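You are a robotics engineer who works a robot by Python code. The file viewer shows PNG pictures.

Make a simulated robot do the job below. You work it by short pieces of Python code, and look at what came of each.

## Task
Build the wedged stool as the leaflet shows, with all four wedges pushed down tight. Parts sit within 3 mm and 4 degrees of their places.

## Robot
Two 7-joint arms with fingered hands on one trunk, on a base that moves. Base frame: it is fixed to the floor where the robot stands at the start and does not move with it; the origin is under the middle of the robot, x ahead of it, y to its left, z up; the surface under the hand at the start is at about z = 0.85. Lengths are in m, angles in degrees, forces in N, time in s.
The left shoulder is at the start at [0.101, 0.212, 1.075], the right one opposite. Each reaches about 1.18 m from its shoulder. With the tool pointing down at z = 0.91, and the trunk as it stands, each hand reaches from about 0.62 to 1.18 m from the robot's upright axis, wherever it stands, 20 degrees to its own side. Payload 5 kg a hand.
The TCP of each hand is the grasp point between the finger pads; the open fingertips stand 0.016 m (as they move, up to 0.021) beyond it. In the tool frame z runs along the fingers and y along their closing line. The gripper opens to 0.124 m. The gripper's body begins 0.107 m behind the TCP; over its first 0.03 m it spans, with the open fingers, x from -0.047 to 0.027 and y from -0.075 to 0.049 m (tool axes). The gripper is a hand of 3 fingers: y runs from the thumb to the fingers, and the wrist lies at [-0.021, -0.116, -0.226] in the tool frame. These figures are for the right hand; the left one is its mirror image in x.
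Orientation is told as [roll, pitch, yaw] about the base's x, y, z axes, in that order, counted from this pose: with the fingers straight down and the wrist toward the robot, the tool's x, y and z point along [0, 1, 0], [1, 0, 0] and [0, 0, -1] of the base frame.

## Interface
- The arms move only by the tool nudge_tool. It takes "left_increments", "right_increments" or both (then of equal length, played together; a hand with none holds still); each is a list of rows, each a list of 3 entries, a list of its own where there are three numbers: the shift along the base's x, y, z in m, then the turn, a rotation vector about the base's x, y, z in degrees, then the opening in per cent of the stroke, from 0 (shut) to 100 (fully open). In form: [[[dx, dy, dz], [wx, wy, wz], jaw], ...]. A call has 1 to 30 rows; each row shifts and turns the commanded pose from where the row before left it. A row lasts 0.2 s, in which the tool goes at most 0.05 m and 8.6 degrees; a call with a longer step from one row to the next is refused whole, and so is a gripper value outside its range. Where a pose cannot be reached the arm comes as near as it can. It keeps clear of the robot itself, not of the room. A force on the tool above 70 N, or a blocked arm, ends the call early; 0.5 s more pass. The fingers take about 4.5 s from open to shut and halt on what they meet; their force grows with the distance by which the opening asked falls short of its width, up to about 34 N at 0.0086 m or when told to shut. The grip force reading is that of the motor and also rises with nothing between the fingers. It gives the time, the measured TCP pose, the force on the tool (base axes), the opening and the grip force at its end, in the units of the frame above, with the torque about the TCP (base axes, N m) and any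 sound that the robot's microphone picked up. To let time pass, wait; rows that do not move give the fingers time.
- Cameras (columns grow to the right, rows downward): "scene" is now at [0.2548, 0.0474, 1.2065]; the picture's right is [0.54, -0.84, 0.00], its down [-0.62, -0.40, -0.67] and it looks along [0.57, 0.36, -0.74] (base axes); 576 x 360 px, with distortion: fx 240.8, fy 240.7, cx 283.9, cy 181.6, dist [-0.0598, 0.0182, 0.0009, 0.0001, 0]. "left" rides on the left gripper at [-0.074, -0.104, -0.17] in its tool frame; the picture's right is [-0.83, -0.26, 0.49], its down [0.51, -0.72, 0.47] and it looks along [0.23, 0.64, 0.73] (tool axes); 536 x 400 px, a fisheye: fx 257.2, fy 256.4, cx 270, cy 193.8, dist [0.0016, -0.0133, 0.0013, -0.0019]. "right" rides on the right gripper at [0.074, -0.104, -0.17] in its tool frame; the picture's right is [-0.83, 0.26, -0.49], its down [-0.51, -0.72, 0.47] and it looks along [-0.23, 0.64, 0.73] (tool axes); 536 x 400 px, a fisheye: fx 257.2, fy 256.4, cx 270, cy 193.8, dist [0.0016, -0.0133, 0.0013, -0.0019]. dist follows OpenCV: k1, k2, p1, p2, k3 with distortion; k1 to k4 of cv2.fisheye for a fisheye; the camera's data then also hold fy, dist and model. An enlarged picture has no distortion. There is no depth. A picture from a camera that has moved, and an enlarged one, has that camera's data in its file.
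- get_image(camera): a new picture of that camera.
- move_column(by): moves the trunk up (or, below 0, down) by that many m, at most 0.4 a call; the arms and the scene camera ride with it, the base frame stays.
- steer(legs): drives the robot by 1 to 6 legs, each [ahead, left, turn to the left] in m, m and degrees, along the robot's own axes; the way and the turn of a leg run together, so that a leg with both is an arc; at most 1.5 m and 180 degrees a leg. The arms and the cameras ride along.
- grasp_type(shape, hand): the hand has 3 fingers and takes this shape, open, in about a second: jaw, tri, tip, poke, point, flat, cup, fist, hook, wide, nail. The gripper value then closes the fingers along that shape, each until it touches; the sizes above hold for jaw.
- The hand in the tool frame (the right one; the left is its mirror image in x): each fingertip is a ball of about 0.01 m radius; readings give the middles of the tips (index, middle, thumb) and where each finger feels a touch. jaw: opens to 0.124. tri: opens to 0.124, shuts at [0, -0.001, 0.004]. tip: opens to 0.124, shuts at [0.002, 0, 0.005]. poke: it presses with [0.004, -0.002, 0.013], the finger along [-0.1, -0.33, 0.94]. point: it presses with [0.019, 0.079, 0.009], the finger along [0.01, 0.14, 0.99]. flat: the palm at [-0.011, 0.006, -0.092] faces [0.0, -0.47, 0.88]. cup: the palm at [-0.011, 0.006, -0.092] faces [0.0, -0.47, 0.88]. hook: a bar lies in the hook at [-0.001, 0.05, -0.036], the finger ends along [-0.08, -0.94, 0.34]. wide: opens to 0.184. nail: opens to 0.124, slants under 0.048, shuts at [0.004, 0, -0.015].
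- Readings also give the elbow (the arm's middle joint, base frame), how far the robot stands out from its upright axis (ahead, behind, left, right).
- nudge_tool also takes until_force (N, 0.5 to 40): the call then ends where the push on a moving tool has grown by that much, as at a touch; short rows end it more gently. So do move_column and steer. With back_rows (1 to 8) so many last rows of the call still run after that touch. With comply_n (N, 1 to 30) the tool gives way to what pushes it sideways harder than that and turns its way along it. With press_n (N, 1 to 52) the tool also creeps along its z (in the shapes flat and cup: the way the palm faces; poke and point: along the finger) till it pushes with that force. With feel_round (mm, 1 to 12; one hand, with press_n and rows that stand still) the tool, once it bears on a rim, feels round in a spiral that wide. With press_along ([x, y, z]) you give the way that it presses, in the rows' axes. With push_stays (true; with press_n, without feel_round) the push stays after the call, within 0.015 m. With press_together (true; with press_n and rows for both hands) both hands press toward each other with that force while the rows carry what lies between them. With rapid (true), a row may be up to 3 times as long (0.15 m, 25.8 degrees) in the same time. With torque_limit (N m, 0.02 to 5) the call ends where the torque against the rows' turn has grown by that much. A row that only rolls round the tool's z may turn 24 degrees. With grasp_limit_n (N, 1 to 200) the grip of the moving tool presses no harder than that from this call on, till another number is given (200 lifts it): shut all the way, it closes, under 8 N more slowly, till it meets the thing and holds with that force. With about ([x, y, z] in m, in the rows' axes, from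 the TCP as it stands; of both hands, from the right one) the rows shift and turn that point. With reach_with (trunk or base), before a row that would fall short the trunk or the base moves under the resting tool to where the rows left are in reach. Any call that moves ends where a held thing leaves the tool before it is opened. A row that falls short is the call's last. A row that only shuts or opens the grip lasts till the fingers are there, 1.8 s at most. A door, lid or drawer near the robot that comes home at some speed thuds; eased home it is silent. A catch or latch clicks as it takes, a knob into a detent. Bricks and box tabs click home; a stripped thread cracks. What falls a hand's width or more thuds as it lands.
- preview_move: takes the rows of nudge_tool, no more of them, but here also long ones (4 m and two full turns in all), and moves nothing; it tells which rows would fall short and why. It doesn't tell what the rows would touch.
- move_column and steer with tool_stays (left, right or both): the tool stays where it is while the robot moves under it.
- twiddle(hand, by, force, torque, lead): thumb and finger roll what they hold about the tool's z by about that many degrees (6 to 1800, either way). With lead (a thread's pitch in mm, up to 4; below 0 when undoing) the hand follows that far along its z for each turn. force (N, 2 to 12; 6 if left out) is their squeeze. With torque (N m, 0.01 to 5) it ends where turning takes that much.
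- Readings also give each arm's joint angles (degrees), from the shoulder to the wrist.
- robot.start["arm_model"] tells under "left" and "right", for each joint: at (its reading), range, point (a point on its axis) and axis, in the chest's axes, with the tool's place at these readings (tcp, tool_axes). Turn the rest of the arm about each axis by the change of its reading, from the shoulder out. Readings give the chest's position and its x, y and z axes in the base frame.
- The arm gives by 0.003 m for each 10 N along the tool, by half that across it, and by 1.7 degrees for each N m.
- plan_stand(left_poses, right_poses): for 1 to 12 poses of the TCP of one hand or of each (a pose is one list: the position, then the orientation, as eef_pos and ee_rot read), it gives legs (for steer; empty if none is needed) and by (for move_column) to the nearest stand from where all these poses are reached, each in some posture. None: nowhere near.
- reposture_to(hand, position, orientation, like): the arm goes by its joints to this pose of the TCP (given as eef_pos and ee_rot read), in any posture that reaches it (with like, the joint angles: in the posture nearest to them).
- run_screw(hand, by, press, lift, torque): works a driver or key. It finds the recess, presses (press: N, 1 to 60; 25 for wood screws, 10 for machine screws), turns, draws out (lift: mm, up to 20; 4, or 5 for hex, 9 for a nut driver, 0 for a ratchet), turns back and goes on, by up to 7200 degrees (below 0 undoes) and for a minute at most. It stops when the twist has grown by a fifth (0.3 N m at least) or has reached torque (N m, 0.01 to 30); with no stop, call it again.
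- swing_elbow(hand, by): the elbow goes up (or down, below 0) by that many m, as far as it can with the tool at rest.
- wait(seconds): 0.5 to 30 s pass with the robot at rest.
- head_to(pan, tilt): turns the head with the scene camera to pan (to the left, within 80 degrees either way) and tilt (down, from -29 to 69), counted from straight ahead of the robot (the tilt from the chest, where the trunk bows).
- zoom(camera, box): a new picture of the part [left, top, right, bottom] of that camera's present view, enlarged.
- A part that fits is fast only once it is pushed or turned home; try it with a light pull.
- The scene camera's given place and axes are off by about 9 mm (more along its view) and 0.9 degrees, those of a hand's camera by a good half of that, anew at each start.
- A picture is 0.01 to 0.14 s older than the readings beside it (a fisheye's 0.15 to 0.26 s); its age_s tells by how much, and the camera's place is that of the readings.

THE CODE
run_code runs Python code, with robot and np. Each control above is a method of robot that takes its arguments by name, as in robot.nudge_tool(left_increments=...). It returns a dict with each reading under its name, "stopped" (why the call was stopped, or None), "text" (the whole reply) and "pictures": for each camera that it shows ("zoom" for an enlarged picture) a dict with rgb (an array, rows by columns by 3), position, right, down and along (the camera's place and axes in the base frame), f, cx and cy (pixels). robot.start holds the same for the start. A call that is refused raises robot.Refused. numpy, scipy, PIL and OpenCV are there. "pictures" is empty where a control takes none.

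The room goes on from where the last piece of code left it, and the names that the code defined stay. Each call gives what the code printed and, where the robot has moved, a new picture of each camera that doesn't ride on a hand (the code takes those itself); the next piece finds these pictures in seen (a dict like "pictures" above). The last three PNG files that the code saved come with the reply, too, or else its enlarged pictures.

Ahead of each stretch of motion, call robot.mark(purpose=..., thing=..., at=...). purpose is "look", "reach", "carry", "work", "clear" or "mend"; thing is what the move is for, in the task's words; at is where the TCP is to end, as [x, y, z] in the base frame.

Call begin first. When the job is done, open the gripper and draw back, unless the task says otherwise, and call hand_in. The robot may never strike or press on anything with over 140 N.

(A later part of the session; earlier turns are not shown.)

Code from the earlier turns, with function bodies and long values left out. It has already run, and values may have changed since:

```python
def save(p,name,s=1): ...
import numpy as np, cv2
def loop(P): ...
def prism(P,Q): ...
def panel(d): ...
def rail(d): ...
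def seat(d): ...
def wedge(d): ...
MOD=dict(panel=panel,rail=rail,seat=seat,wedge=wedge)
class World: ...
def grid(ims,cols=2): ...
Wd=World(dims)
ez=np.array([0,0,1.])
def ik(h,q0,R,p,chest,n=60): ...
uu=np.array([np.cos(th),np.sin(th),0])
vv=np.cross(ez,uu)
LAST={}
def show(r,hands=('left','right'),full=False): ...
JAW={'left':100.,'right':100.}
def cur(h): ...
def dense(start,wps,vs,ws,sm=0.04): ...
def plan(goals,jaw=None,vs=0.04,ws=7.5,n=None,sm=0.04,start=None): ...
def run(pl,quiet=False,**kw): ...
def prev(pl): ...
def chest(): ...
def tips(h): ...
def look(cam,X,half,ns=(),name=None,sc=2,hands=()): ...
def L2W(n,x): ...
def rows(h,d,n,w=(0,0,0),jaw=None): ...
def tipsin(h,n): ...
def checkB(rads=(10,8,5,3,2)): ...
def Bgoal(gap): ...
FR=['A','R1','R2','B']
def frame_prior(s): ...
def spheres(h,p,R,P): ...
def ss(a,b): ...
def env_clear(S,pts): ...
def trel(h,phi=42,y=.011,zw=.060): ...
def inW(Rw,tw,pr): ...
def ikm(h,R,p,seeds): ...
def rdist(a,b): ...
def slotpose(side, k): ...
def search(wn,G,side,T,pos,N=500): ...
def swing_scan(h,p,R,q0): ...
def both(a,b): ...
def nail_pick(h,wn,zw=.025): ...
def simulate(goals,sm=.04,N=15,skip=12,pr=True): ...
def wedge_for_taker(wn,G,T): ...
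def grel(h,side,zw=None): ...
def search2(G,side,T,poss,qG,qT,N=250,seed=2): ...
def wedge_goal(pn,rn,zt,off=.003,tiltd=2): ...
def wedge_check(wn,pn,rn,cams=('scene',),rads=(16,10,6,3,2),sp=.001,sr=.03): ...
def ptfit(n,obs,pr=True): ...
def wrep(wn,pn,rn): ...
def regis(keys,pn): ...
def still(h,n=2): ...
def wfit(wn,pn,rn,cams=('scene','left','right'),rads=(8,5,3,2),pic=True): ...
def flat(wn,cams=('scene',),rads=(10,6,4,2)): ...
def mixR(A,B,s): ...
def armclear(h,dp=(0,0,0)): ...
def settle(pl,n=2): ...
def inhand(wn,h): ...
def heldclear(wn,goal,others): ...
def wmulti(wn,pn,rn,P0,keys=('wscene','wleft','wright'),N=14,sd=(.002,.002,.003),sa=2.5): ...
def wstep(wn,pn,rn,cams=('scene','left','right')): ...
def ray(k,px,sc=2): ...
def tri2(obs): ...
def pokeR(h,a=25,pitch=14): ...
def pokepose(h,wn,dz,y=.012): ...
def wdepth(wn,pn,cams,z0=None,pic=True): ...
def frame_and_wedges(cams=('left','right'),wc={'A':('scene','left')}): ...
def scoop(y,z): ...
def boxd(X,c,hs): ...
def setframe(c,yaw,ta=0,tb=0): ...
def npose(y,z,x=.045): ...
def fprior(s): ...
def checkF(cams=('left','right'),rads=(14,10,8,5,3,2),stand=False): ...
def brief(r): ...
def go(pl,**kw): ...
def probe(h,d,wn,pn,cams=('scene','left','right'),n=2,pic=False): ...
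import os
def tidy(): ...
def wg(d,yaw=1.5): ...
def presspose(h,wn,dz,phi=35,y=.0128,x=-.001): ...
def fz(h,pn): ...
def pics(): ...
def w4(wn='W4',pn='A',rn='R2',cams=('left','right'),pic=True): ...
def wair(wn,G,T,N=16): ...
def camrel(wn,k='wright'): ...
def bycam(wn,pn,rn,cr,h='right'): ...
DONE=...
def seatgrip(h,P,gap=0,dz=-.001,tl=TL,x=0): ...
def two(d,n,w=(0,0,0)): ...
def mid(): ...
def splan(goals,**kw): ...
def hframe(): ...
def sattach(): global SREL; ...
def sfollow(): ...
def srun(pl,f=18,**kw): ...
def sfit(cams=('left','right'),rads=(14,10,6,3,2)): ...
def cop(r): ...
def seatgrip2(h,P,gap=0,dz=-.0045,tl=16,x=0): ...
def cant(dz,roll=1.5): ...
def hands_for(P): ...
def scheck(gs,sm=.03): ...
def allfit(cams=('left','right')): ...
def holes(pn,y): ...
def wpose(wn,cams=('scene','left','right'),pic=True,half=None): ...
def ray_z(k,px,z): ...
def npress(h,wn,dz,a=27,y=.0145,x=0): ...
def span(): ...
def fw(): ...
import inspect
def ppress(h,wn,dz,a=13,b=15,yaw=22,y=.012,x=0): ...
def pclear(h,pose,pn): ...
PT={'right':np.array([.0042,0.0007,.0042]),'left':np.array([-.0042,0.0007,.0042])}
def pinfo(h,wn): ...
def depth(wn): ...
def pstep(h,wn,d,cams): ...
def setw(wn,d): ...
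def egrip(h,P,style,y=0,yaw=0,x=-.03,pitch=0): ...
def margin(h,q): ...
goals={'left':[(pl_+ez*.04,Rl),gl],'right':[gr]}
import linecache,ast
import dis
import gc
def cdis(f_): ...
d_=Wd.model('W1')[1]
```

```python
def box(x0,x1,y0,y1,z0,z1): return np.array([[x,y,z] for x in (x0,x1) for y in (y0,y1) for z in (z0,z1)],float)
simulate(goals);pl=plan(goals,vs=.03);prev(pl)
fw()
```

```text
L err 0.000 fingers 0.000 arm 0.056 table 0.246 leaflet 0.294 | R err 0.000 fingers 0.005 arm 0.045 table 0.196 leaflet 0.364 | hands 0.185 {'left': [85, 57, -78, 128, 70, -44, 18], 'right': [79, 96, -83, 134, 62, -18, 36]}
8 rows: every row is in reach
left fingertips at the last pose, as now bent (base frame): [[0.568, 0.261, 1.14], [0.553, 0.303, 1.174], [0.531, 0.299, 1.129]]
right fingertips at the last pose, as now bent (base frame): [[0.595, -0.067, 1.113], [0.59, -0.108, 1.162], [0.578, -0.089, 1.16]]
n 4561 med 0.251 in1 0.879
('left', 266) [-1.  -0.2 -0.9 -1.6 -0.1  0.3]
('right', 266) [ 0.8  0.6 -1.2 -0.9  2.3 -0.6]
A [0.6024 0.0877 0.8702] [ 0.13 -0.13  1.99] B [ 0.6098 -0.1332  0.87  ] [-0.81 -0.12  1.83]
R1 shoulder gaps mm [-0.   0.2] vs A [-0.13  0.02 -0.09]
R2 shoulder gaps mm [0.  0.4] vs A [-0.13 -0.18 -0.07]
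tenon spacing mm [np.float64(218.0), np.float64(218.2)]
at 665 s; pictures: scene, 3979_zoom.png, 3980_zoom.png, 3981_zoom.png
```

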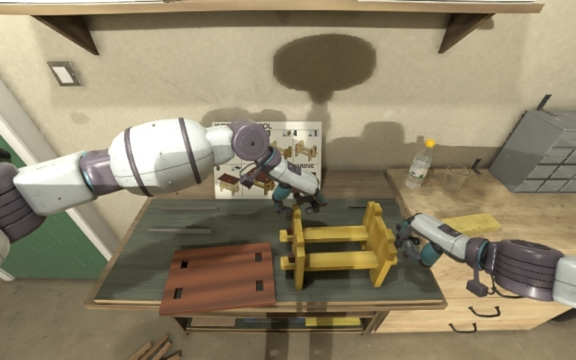

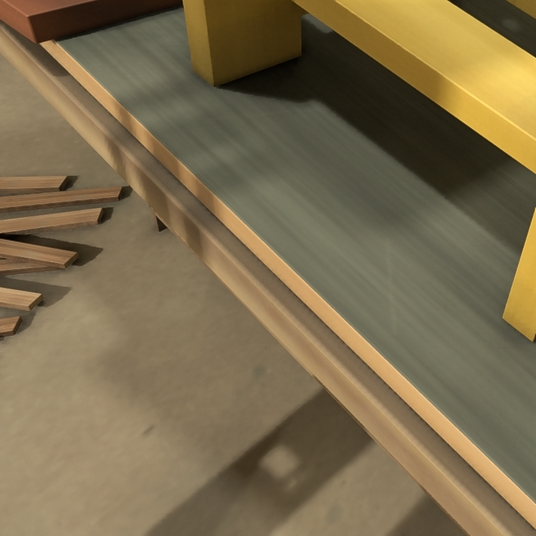

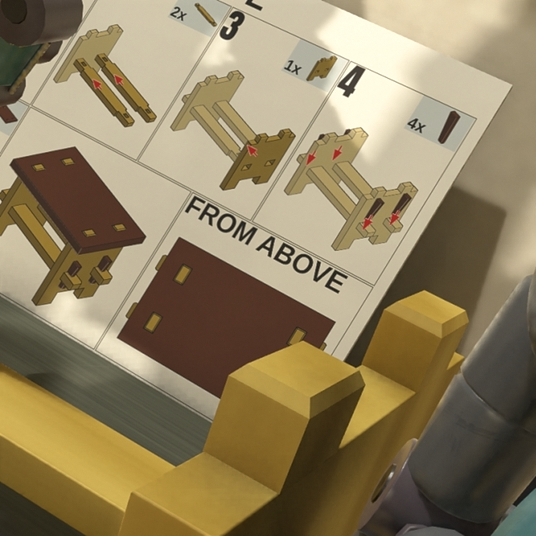

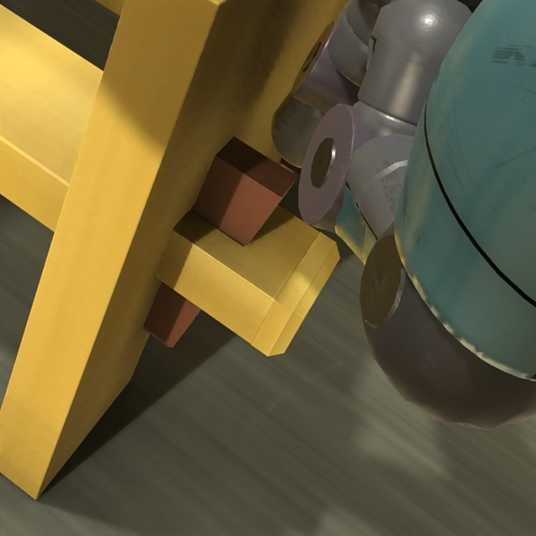

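```python
im=wpose('W2',('right',),pic=False)+wpose('W4',('scene','left'),pic=False)+wpose('W1',('scene','left'),pic=False)
save(grid(im,3),'g.png')
```

```text
W2 tip edge vs slot mm [  1.6   0.2 -51.3] head [-0.6  0.2 18.7] ang [ 0.04 -1.82  0.06]
W4 tip edge vs slot mm [ -0.4  -0.3 -48.7] head [ 0.9 -0.4 21.3] ang [ 0.05  1.04 -0.25]
W1 tip edge vs slot mm [  0.3  -0.1 -45.2] head [-0.2 -0.2 24.8] ang [ 0.1  -0.38  0.06]
at 665 s; pictures: g.png
```

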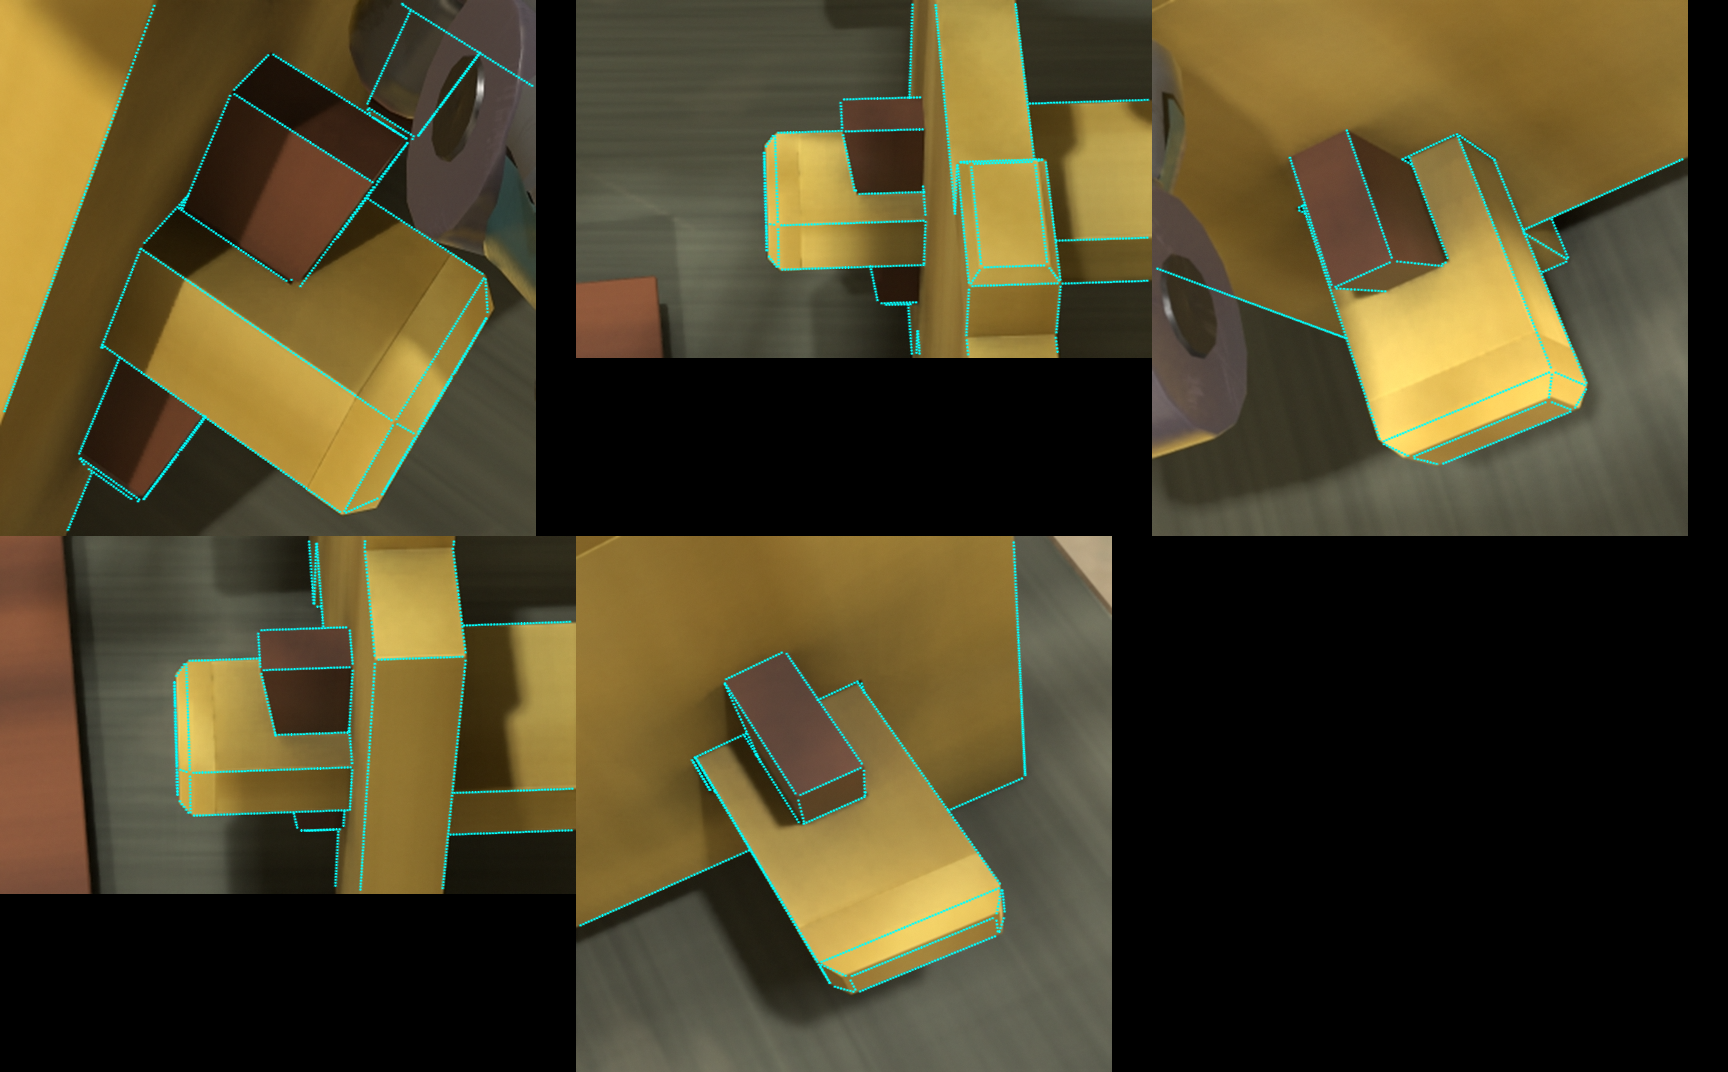

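```python
r=go(pl,quiet=True)
r=robot.grasp_type(shape='poke',hand='left');LAST.update(r);JAW['left']=100
PL=ppress('left','W1',.004,b=17,a=14,yaw=30,y=.0125)
pclear('left',PL,'A')
robot.mark(purpose='reach',thing='wedge',at=PL[0].tolist())
goals={'left':[(PL[0]+ez*.03+vv*.014,PL[1]),PL]};simulate(goals);pl=plan(goals,vs=.025);prev(pl)
print(r['left_fingertips'])
```

```text
[-0.037  0.018  0.128] gap -0.6
[-0.037  0.021  0.153] gap 1.4
[-0.036  0.026  0.182] gap 3.5
[-0.046  0.033  0.227] gap 7.9
[-0.063  0.032  0.173] gap 12.8
[-0.089  0.041  0.161] gap 19.1
[-0.11   0.061  0.169] gap 35.4
[-0.116  0.087  0.224] gap 58.1
[-0.211  0.069  0.255] gap 30.2
L err 0.000 fingers -0.005 arm 0.043 table 0.188 leaflet 0.348 | R err 0.000 fingers 0.067 arm 0.154 table 0.313 leaflet 0.428 | hands 0.278 {'left': [52, 51, -71, 137, 6, -54, 71], 'right': [84, 96, -88, 134, 62, -19, 36]}
8 rows: every row is in reach
left fingertips at the last pose, as now bent (base frame): [[0.531, 0.221, 0.998], [0.501, 0.257, 1.044], [0.533, 0.182, 1.061]]
[[-0.0024, 0.0106, 0.0069], [0.0127, -0.0039, -0.055], [-0.0515, 0.0451, -0.037]]
at 669 s; pictures: scene
```

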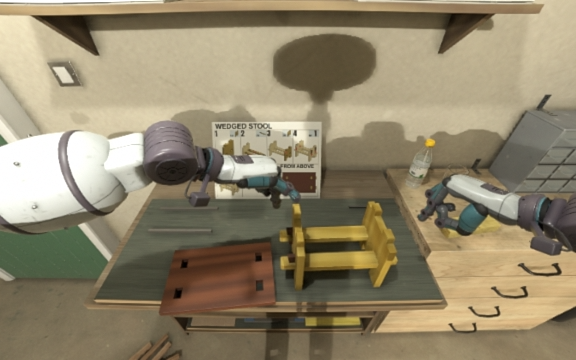

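```python
im=[look('scene',cur('left')[0]+ez*.04,45,(),sc=1,hands=('left',))]
p=robot.get_image(camera='left');print(p.keys());im+=[p['pictures']['left']['rgb']]
save(grid(im,2),'g.png');print(robot.preview_move(**still('left',1))['text'],cur('left')[0])
```

```text
dict_keys(['stopped', 'text', 'taken', 'pictures'])
every row is in reach
left fingertips at the last pose, as now bent (base frame): [[0.561, 0.268, 1.116], [0.553, 0.303, 1.172], [0.544, 0.22, 1.17]] [0.5548 0.2803 1.1202]
at 669 s; pictures: scene, g.png
```

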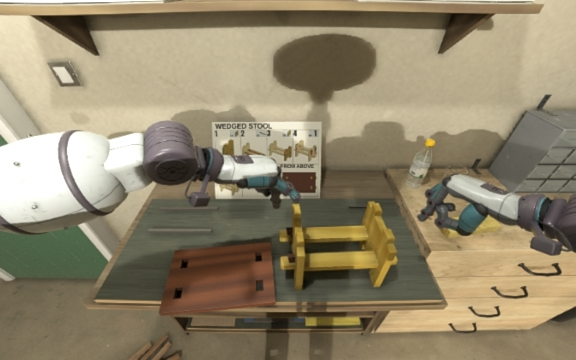

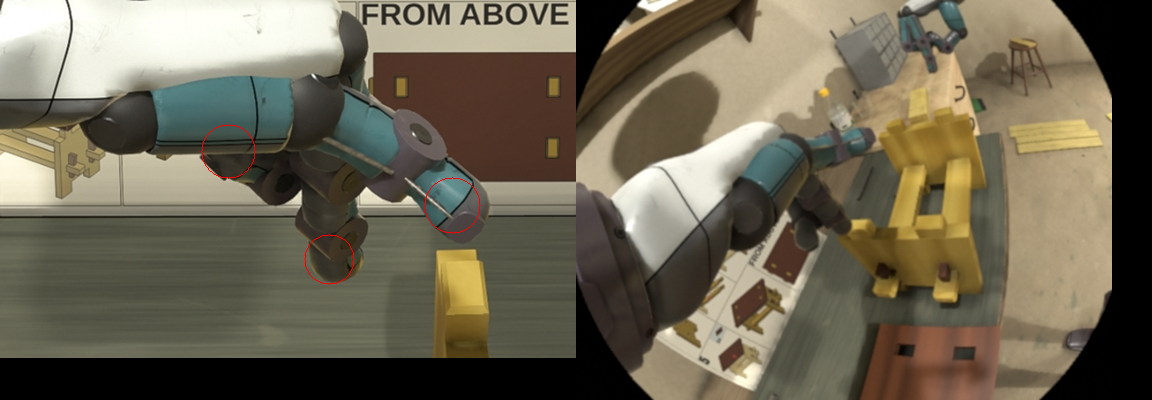

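```python
r=go(plan({'left':[(PL[0]+ez*.07+vv*.035,PL[1])]},vs=.02,ws=6),quiet=True);print(r['left_fingertips'])
if abs(r['left_fingertips'][2][0])<.02:
    PL=ppress('left','W1',.004,b=17,a=15,yaw=28,y=.0135)
    r=go(settle(plan({'left':[(PL[0]+ez*.025+vv*.01,PL[1]),PL]},vs=.025),2),quiet=True);print(r['left_fingertips']);pinfo('left','W1')
    fw();pinfo('left','W1')
    im=[look('scene',L2W('W1',[0,.01,.08]),24,(),sc=1,hands=('left',)),look('left',L2W('W1',[0,.01,.065]),36,FR+DONE,sc=1,hands=('left',))]
    save(grid(im,2),'g.png')
```

```text
[[-0.0033, 0.0098, 0.0059], [0.0133, -0.0041, -0.0563], [-0.06, 0.0492, -0.0466]]
at 671 s; pictures: scene
```

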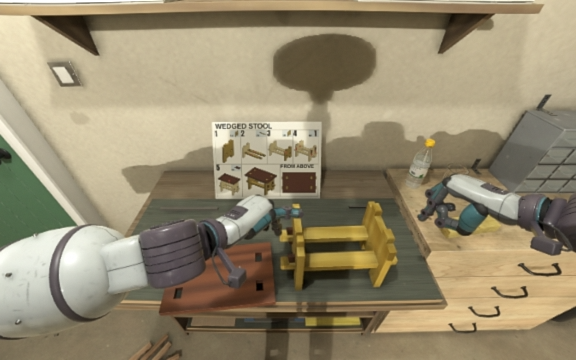

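```python
show(LAST,('left',));print(np.round(tipsin('left','A'),4),JAW)
im=[look('scene',cur('left')[0]+ez*.04,45,(),sc=1,hands=('left',)),look('left',cur('left')[0]+ez*.04,110,(),sc=1,hands=('left',)),look('right',cur('left')[0]+ez*.04,70,(),sc=1,hands=('left',))]
save(grid(im,3),'g.png')
```

```text
left uvz [0.5548 0.1459 1.0686] rot [-13.4, -23.4, -10.8] F [ 0.1  0.4 -0.3] M [ 0.01  0.03 -0.02] gap 0.0003 gf 0.0 q [59.6, 57.1, -69.3, 141.9, 16.9, -55.2, 70.7] elb [0.29 0.72 1.18]
   | left joints allow a turn about the tool's z of: [50.0, -20.0]
[[-0.0371  0.0514  0.1977]
 [-0.0559  0.0942  0.2441]
 [-0.0455  0.0082  0.2724]] {'left': 100.0, 'right': 100.0}
at 671 s; pictures: g.png
```

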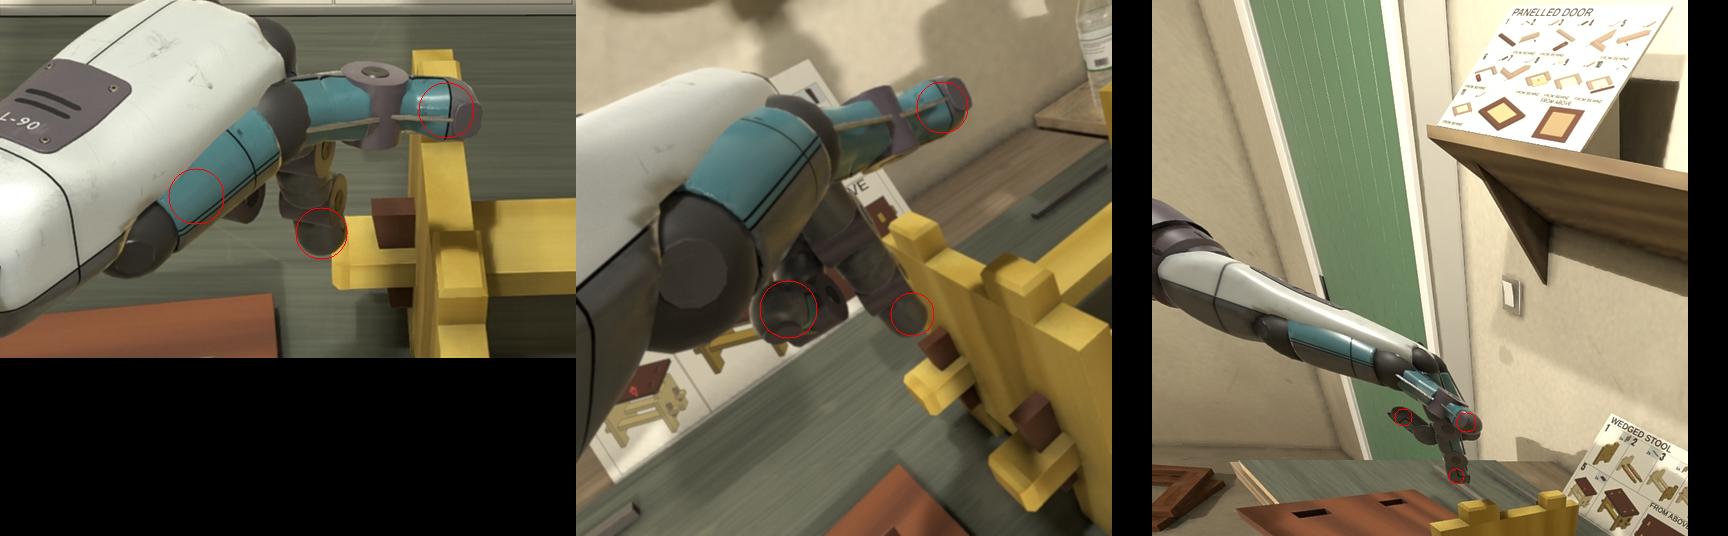

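```python
robot.mark(purpose='mend',thing='wedge',at=PL[0].tolist())
r=robot.grasp_type(shape='poke',hand='left');LAST.update(r);JAW['left']=100;show(r,('left',));print(r['left_fingertips'])
```

```text
left uvz [0.5545 0.1459 1.0686] rot [-13.3, -23.2, -10.9] F [ 0.4 -0.8  0.6] M [-0.02 -0.04  0.  ] gap 0.0003 gf 0.1 q [59.6, 57.1, -69.3, 141.9, 16.9, -55.3, 70.6] elb [0.29 0.72 1.18]
[[-0.0033, 0.0127, 0.0069], [0.0133, -0.0041, -0.0563], [-0.06, 0.0492, -0.0466]]
at 672 s; pictures: scene
```

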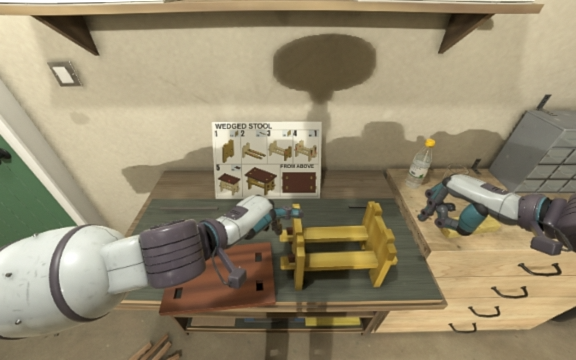

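```python
r=run(rows('left',[0,0,0],1,jaw=0));print(r['left_fingertips'])
```

```text
left uvz [0.5545 0.1459 1.0686] rot [-13.3, -23.2, -10.9] F [0.4 0.3 0.6] M [0. 0. 0.] gap 0.0003 gf 0.0 q [59.6, 57.1, -69.3, 141.9, 16.9, -55.3, 70.6] elb [0.29 0.72 1.18]
   | left_mean force: [-0.18, 0.15, -0.04]
   | right_mean force: [0.05, -0.16, -0.03]
   | left joints allow a turn about the tool's z of: [50.0, -20.0]
[[-0.0033, 0.0127, 0.0069], [0.0133, -0.0041, -0.0563], [-0.06, 0.0492, -0.0466]]
at 672 s; pictures: scene
```

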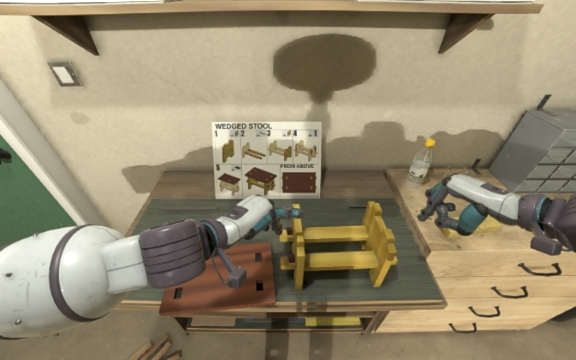

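```python
PT['left']=np.array(LAST['left_fingertips'][0]);tt=np.array(LAST['left_fingertips'][2]);cmc=np.array([0,-.035,-.12])
SP=[(cmc+(tt-cmc)*s,rad) for s,rad in [(.2,.02),(.35,.019),(.52,.017),(.62,.014),(.72,.013),(.82,.015),(.91,.011),(1,.011)]]+[(np.array([-.0055,.021,-.017]),.011),(np.array([-.008,.031,-.045]),.013),(np.array([-.012,.034,-.068]),.013),(np.array([-.016,.036,-.09]),.016),(np.array([-.078,-.11,-.178]),.03)]
CA=[(c.min(0),c.max(0)) for c in Wd.model('A')[1]]
def dA(X):
    q=(X-Wd.obj['A'][1])@Wd.obj['A'][0];return min(np.linalg.norm(np.maximum(np.maximum(lo-q,q-hi),0)) for lo,hi in CA)
res=[]
for a_ in (15,20,25,30,35):
  for b_ in (0,6,12,18):
    for yw in (-15,-5,5,15,30):
        p,R=ppress('left','W1',-.008,a=a_,b=b_,yaw=yw,y=.012);cl=[dA(p+R@c)-rad for c,rad in SP]
        q,e,P_=ik('left',LAST['left_joint angles'],R,p,chest(),10)
        res.append((round(min(cl[:8])*1000,1),round(min(cl[8:])*1000,1),a_,b_,yw,round(e,4),np.round(q).astype(int).tolist()))
for x_ in res:
    if x_[0]>5 and x_[1]>2: print(x_)
```

```text
(np.float64(6.2), np.float64(14.6), 35, 6, -15, np.float64(0.0), [46, 42, -63, 138, 14, -82, 107])
at 672 s; pictures: none, as the robot has not moved
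```

```python
r=robot.grasp_type(shape='jaw',hand='left');LAST.update(r);JAW['left']=100;show(r,('left',));print(r['left_fingertips'])
PT['left']=np.array([0,-.072,.002])
PL=ppress('left','W1',.004,a=15,b=15,yaw=0,y=.0135)
SP=[([0,-.072,.002],.0097),([0,-.07,-.024],.014),([-.002,-.06,-.06],.017),([-.004,-.045,-.095],.022),([-.009,.071,.004],.01),([-.011,.068,-.02],.013),([-.013,.058,-.048],.014),([-.017,.036,-.09],.016),([.016,.072,.005],.01),([-.078,-.11,-.178],.03)]
p,R=ppress('left','W1',-.008,a=15,b=15,yaw=0,y=.0125);print([round((dA(p+R@np.array(c))-rad)*1000,1) for c,rad in SP])
goals={'left':[(PL[0]+ez*.03+vv*.018,PL[1]),PL]};simulate(goals);pl=plan(goals,vs=.025,ws=6);prev(pl)
```

```text
left uvz [0.5546 0.1458 1.0686] rot [-13.3, -23.2, -10.9] F [ 0.2  0.6 -0.4] M [-0.   -0.02  0.02] gap 0.0489 gf 0.0 q [59.6, 57.1, -69.3, 141.9, 16.9, -55.3, 70.6] elb [0.29 0.72 1.18]
[[-0.0061, 0.069, 0.0043], [0.0148, 0.0628, 0.005], [-0.06, 0.0492, -0.0466]]
[np.float64(2.7), np.float64(5.1), np.float64(9.8), np.float64(19.6), np.float64(5.4), np.float64(4.0), np.float64(9.4), np.float64(33.3), np.float64(28.1), np.float64(93.9)]
L err 0.000 fingers 0.007 arm 0.054 table 0.167 leaflet 0.292 | R err 0.000 fingers 0.067 arm 0.154 table 0.313 leaflet 0.428 | hands 0.254 {'left': [58, 39, -69, 131, 9, -86, 87], 'right': [84, 96, -88, 134, 62, -19, 36]}
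9 rows: every row is in reach
left fingertips at the last pose, as now bent (base frame): [[0.655, 0.263, 1.034], [0.649, 0.282, 1.027], [0.631, 0.215, 1.087]]
at 673 s; pictures: scene
```

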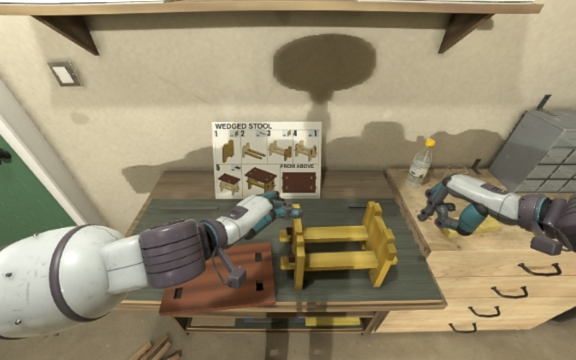

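```python
r=run(rows('left',[0,0,0],3,jaw=100));print(r['left_fingertips'],r['time_s'])
```

```text
left uvz [0.5545 0.1459 1.0685] rot [-13.3, -23.2, -10.9] F [-0.3  0.1  0.7] M [ 0.    0.02 -0.04] gap 0.0526 gf 0.1 q [59.6, 57.1, -69.3, 141.9, 16.9, -55.3, 70.6] elb [0.29 0.72 1.18]
   | left_mean force: [0.14, 0.3, 0.2]
   | right_mean force: [-0.1, 0.09, 0.22]
   | left joints allow a turn about the tool's z of: [50.0, -20.0]
[[-0.0085, 0.0691, 0.0031], [0.0149, 0.0717, 0.005], [-0.0573, 0.0484, -0.0442]] 676.5
at 677 s; pictures: scene
```

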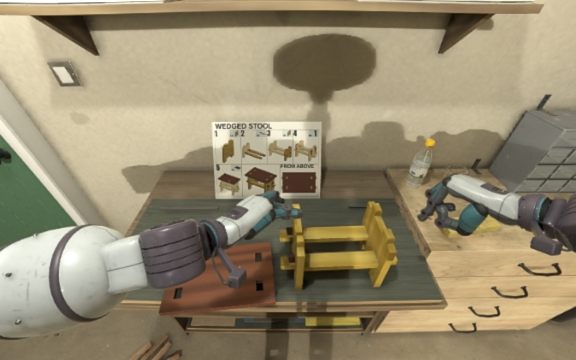

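```python
print(r['text'][:1200]);print(robot.preview_move(**still('left',1))['text'],np.round(tips('left'),3))
p,R=cur('left');X_=p+R@[-.02,0,-.07]
im=[look('scene',X_,50,(),sc=1,hands=('left',)),look('left',X_,120,(),sc=1,hands=('left',)),look('right',X_,50,(),sc=1,hands=('left',))]
save(grid(im,3),'g.png')
```

```text
time_s: 676.5
left_eef_pos: [0.5105, 0.2611, 1.0685]
left_ee_rot: [-13.3, -23.2, -10.9]
left_contact_force: [-0.3, 0.0, 0.7]
left_mean force: [0.14, 0.3, 0.2]
left_moment: [0.0, 0.02, -0.04]
left_finger_gap: 0.0526
left_gripper_force: 0.1
left_shape: jaw
left_fingertips: [[-0.0085, 0.0691, 0.0031], [0.0149, 0.0717, 0.005], [-0.0573, 0.0484, -0.0442]]
left_joint angles: [59.6, 57.1, -69.3, 141.9, 16.9, -55.3, 70.6]
left_elbow: [0.1335, 0.7621, 1.1791]
right_eef_pos: [0.5971, -0.0729, 1.1147]
right_ee_rot: [13.7, -21.8, 31.4]
right_contact_force: [0.0, 0.3, 0.1]
right_mean force: [-0.1, 0.09, 0.22]
right_moment: [0.0, -0.01, 0.01]
right_finger_gap: 0.0
right_gripper_force: 0.0
right_shape: poke
right_fingertips: [[0.0055, 0.0012, 0.0045], [-0.0121, -0.0044, -0.057], [0.008, -0.0053, -0.0497]]
right_joint angles: [83.8, 96.2, -87.7, 133.7, 62.3, -18.7, 35.8]
right_elbow: [0.1776, -0.5476, 1.3708]
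left joints allow a turn about the tool's z of: [50.0, -20.0]
trunk travel left (down, up): [-0.545, 0.019]
robot x, y, heading: [0.027, 0.1296, 12.4]
stands out: [0.595, 0.26, 0.679, 0.772]
chest position: [0.0231, 0.1282, 1.3653]
chest axes: [[0.9583, 0.2096, -0.1944], [-0.2136, 0.9769, 0.0
every row is in reach
left fingertips at the last pose, as now bent (base frame): [[0.573, 0.24, 1.094], [0.582, 0.262, 1.09], [0.525, 0.213, 1.139]] [[0.572 0.24  1.095]
 [0.581 0.261 1.089]
 [0.524 0.212 1.139]]
at 679 s; pictures: scene, g.png
```

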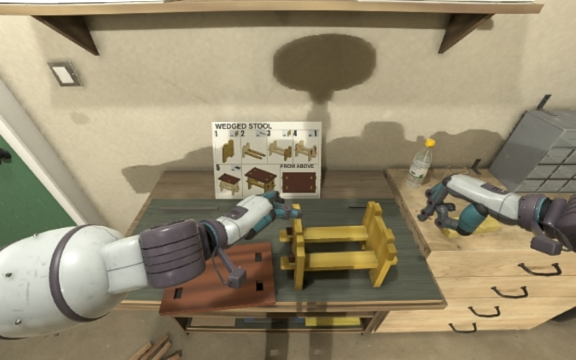

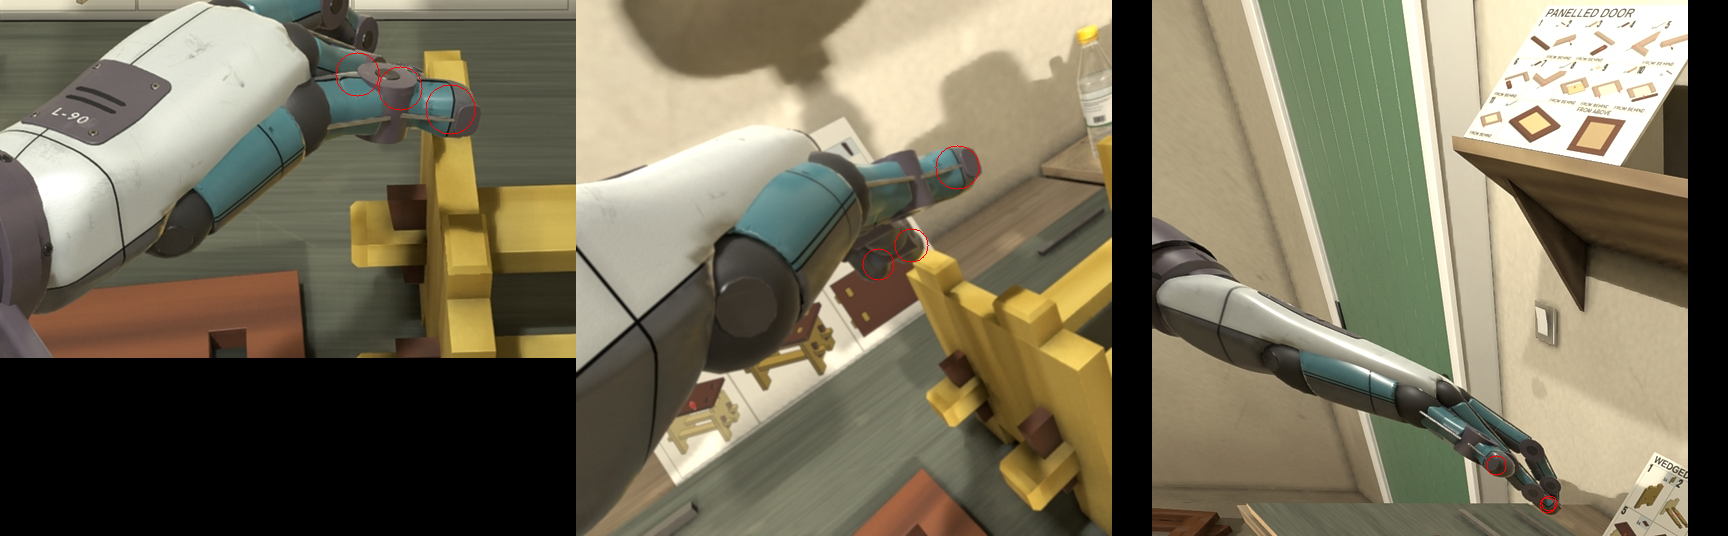

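```python
r=run(rows('left',[0,0,0],1,jaw=70));print(r['left_fingertips'],r['time_s'])
```

```text
left uvz [0.5545 0.1459 1.0686] rot [-13.3, -23.2, -10.9] F [ 0.1  0.4 -0.4] M [ 0.01  0.02 -0.01] gap 0.0436 gf 0.0 q [59.6, 57.1, -69.3, 141.9, 16.9, -55.3, 70.6] elb [0.29 0.72 1.18]
   | left_mean force: [0.06, 0.0, -0.1]
   | right_mean force: [-0.05, 0.0, -0.03]
   | left joints allow a turn about the tool's z of: [50.0, -20.0]
[[-0.0076, 0.0569, 0.008], [0.0148, 0.0526, 0.0042], [-0.0549, 0.0486, -0.0415]] 686.9
at 687 s; pictures: scene
```

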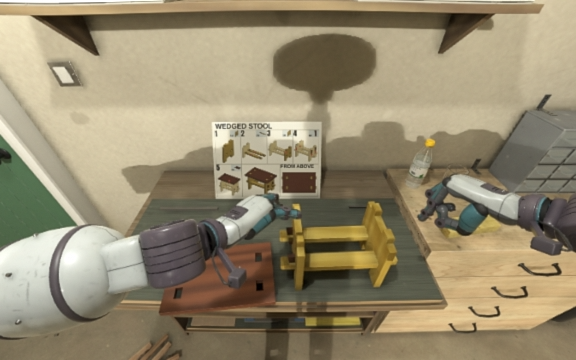

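```python
r=robot.grasp_type(shape='flat',hand='left');LAST.update(r);JAW['left']=100;print(r['left_fingertips'],r['time_s'],r['stopped'])
r=robot.grasp_type(shape='jaw',hand='left');LAST.update(r);JAW['left']=100;print(r['left_fingertips'],r['time_s'],r['stopped']);show(r,('left',))
```

```text
[[-0.0157, 0.1183, -0.0285], [0.015, 0.1267, -0.0208], [-0.0559, 0.0582, -0.0552]] 689.8 None
[[-0.0093, 0.0733, 0.0019], [0.0156, 0.075, 0.0042], [-0.0112, -0.0618, 0.0062]] 690.7 None
left uvz [0.5546 0.146  1.0685] rot [-13.1, -23.2, -11.0] F [0.2 0.3 0. ] M [ 0.04 -0.02 -0.01] gap 0.1204 gf 0.0 q [59.6, 57.1, -69.3, 141.9, 16.9, -55.3, 70.5] elb [0.29 0.72 1.18]
at 691 s; pictures: scene
```

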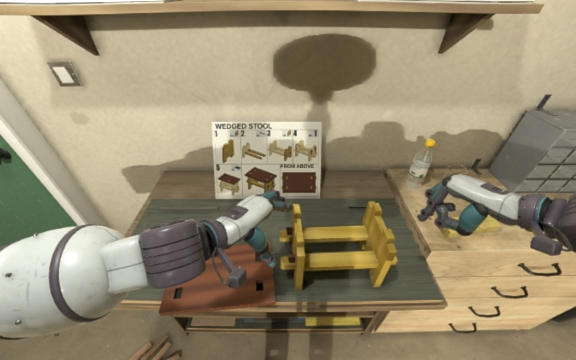

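```python
robot.mark(purpose='reach',thing='wedge',at=PL[0].tolist())
goals={'left':[(PL[0]+ez*.04+vv*.022,PL[1]),PL]};pl=plan(goals,vs=.025,ws=6)
c_,X_,sl_=dense(cur('left'),goals['left'],.025,6,.04)
cl=[round(min(dA(X_[int(s*400)]+sl_(s).as_matrix()@np.array(c))-rad for c,rad in SP)*1000,1) for s in np.linspace(0,1,11)];print(cl)
assert min(cl)>2
r=go(settle(pl,2),quiet=True);print(r['left_fingertips']);fw();print(np.round(tipsin('left','W1'),4));brief(r)
im=[look('scene',L2W('W1',[0,.01,.08]),24,(),sc=1,hands=('left',)),look('left',L2W('W1',[0,.01,.065]),36,FR+DONE,sc=1,hands=('left',))]
im+=wpose('W4',('scene','left'),pic=False)[:1]+wpose('W1',('scene','left'),pic=False)[:1]+wpose('W2',('right',),pic=False)+wpose('W3',('right',),pic=False)
save(grid(im,3),'g.png')
```

```text
[np.float64(32.3), np.float64(26.7), np.float64(24.8), np.float64(24.1), np.float64(24.1), np.float64(25.8), np.float64(31.1), np.float64(27.4), np.float64(20.2), np.float64(12.0), np.float64(3.8)]
[[-0.0085, 0.0691, 0.0055], [0.0153, 0.0705, 0.0048], [0.0, -0.0729, 0.0022]]
n 4961 med 0.238 in1 0.915
('left', 270) [ 0.  -0.3 -0.7  2.1  0.4  2.7]
('right', 270) [-0.5 -0.7  0.4 -1.   0.1 -0.6]
A [0.6023 0.0876 0.8702] [ 0.14 -0.1   1.92] B [ 0.6098 -0.1332  0.87  ] [-0.78 -0.13  1.79]
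R1 shoulder gaps mm [0.  0.2] vs A [-0.15  0.17 -0.08]
R2 shoulder gaps mm [0.  0.4] vs A [-0.15 -0.1  -0.03]
tenon spacing mm [np.float64(217.9), np.float64(218.2)]
[[0.1384 0.0144 0.1176]
 [0.1395 0.0376 0.1124]
 [0.0002 0.0138 0.0836]]
[0.6257 0.1162 1.0171] [-0.4 -0.3 -0.1] [ 0.5677 -0.199   1.1148] [ 0.2  0.2 -0.4] [] None
W4 tip edge vs slot mm [ -0.3  -0.  -48.4] head [ 0.6 -0.4 21.6] ang [0.32 0.72 0.01]
W1 tip edge vs slot mm [  0.4  -0.2 -45.3] head [-0.4 -0.1 24.7] ang [-0.14 -0.58 -0.02]
W2 tip edge vs slot mm [  0.6  -0.  -50.1] head [-0.2 -0.1 19.9] ang [ 0.08 -0.68  0.06]
W3 tip edge vs slot mm [ -0.   -0.4 -50.6] head [ 0.3 -0.1 19.4] ang [-0.19  0.26  0.25]
at 693 s; pictures: scene, g.png
```

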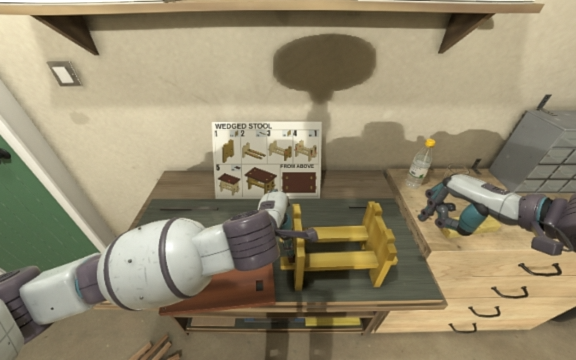

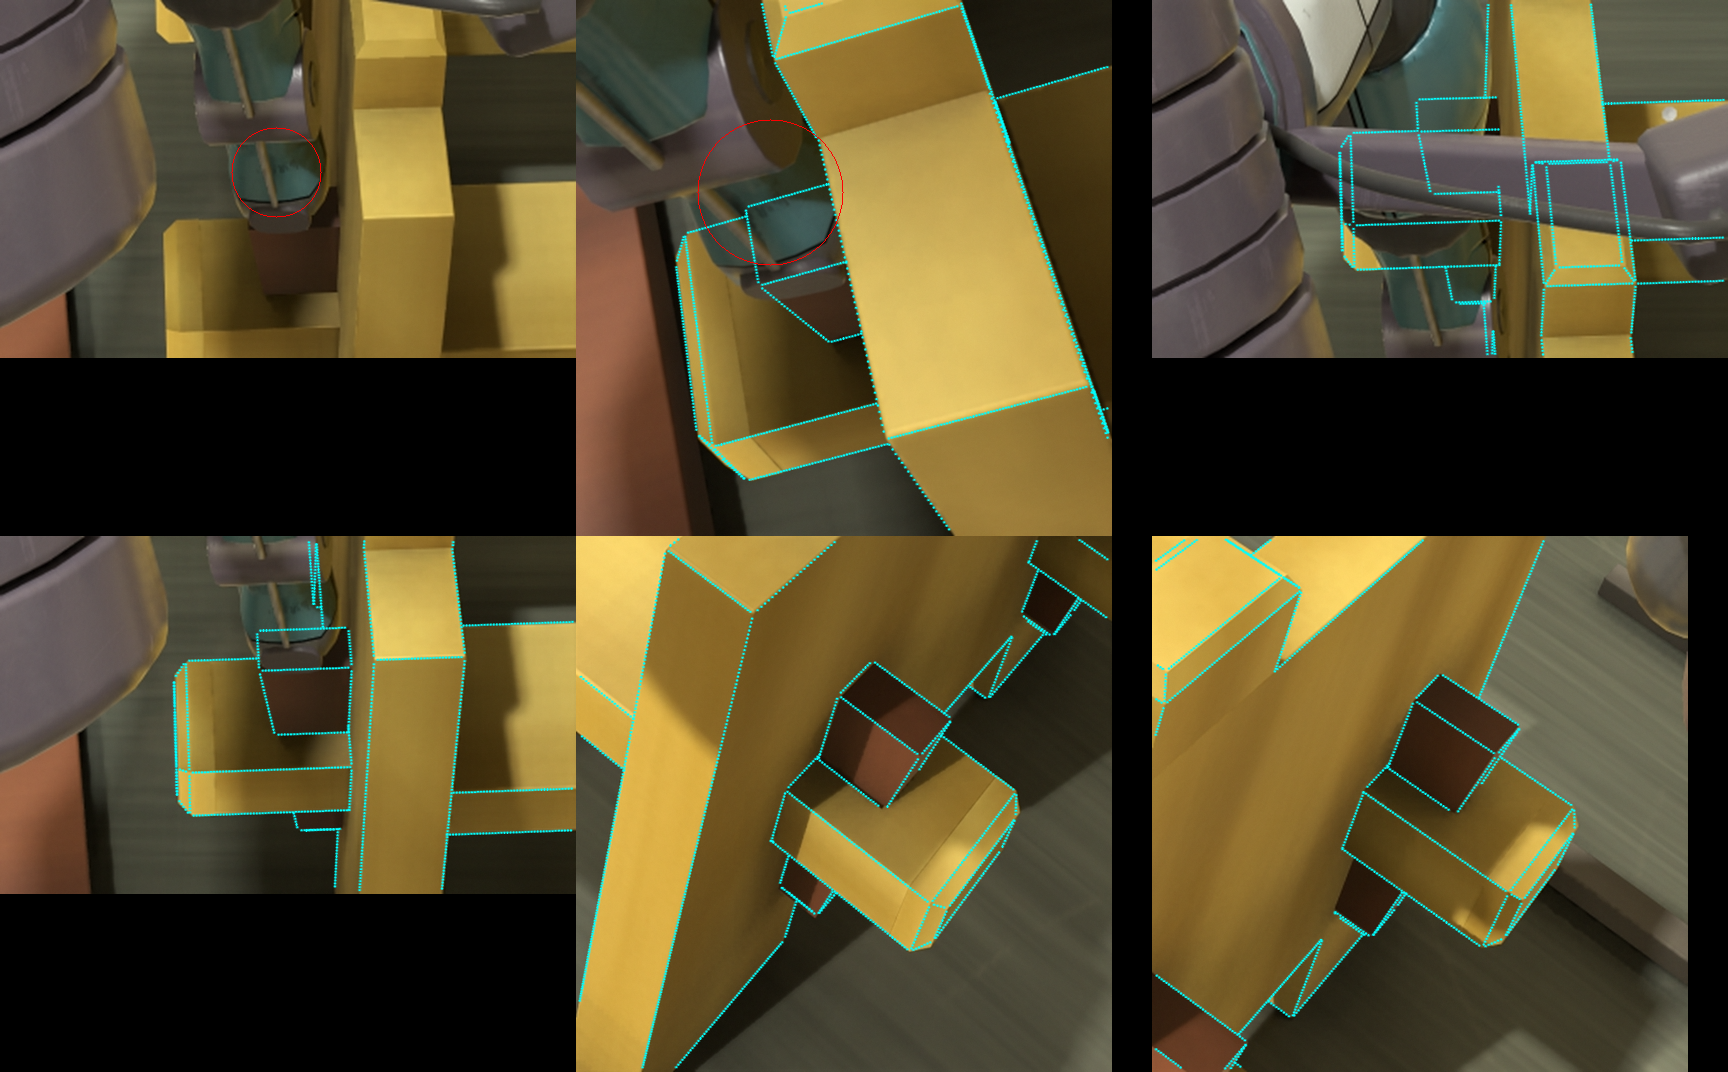

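```python
robot.mark(purpose='work',thing='wedge',at=(cur('left')[0]-ez*.012).tolist())
tot=0
for i,d in enumerate((.007,.003,.003)):
    F=pstep('left','W1',-ez*d+(uu*.001-vv*.0007)*(i==0),('scene','left'));tot+=d;print('   thumb',np.round(tipsin('left','W1')[2],4),LAST['left_fingertips'][2])
    if F>24 or depth('W1')>47.5: break
brief(LAST)
```

```text
W1 tip edge vs slot mm [ -0.5   0.6 -47.6] head [ 0.2  0.1 22.4] ang [ 0.37  0.63 -0.19]
tip in W1 [0.1382 0.0159 0.1155] tool [-0.0085, 0.0691, 0.0055] F [ 0.2 -0.5  2.4] gf 0.0 ['left_touch: [-, -, [0.0017, -0.0751, 0.0112]]']
   thumb [0.0004 0.0137 0.0811] [-0.0014, -0.0727, 0.0011]
[0.6269 0.1173 1.0106] [ 0.2 -0.5  2.4] [ 0.5677 -0.199   1.1145] [-0.3 -0.   0. ] [] None
at 694 s; pictures: scene, g.png
```

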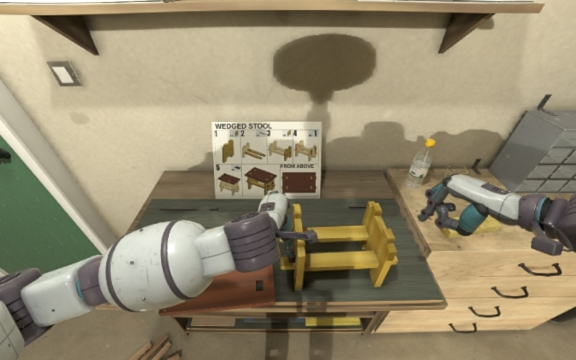

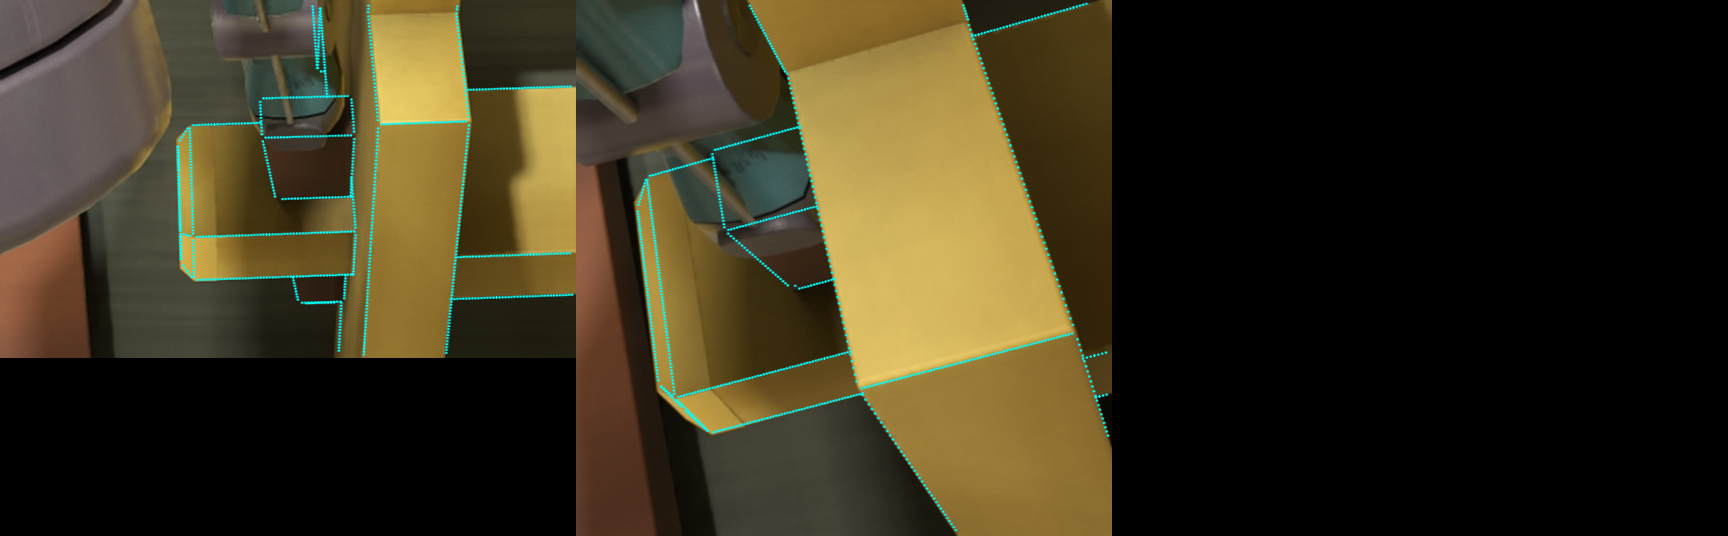

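```python
F=pstep('left','W1',-ez*.0022,('scene','left'));tot+=.0022;brief(LAST);fw()
for k in range(2): wpose('W1',('scene','left'))
```

```text
W1 tip edge vs slot mm [  3.1   0.1 -53.9] head [-1.4  0.2 16. ] ang [-0.07 -3.65  0.26]
tip in W1 [0.1437 0.0128 0.1092] tool [-0.0085, 0.0691, 0.0055] F [ 0.9 -0.7  3.6] gf 0.2 ['left_touch: [-, -, [0.0027, -0.0778, 0.0072]]']
[0.6275 0.1157 1.0084] [ 0.9 -0.7  3.6] [ 0.5678 -0.1989  1.1146] [ 0.4 -0.2 -0. ] [] None
n 5015 med 0.242 in1 0.912
('left', 277) [ 0.4  0.6 -0.1  0.8  0.9 -0.9]
('right', 277) [-0.7 -0.3  0.3 -0.9  0.2 -0.4]
A [0.6022 0.088  0.8702] [ 0.63 -0.11  2.02] B [ 0.6099 -0.134   0.8703] [-1.21 -0.03  1.96]
R1 shoulder gaps mm [-0.1  0.2] vs A [-0.74  0.21 -0.03]
R2 shoulder gaps mm [-0.   0.2] vs A [-0.71  0.01 -0.02]
tenon spacing mm [np.float64(216.3), np.float64(216.4)]
W1 tip edge vs slot mm [ -0.4  -0.2 -47.5] head [ 0.3 -0.1 22.4] ang [-0.11  0.6   0.16]
W1 tip edge vs slot mm [ -0.5  -0.2 -47.5] head [ 0.3 -0.1 22.5] ang [-0.08  0.59  0.11]
at 695 s; pictures: scene, g.png
```

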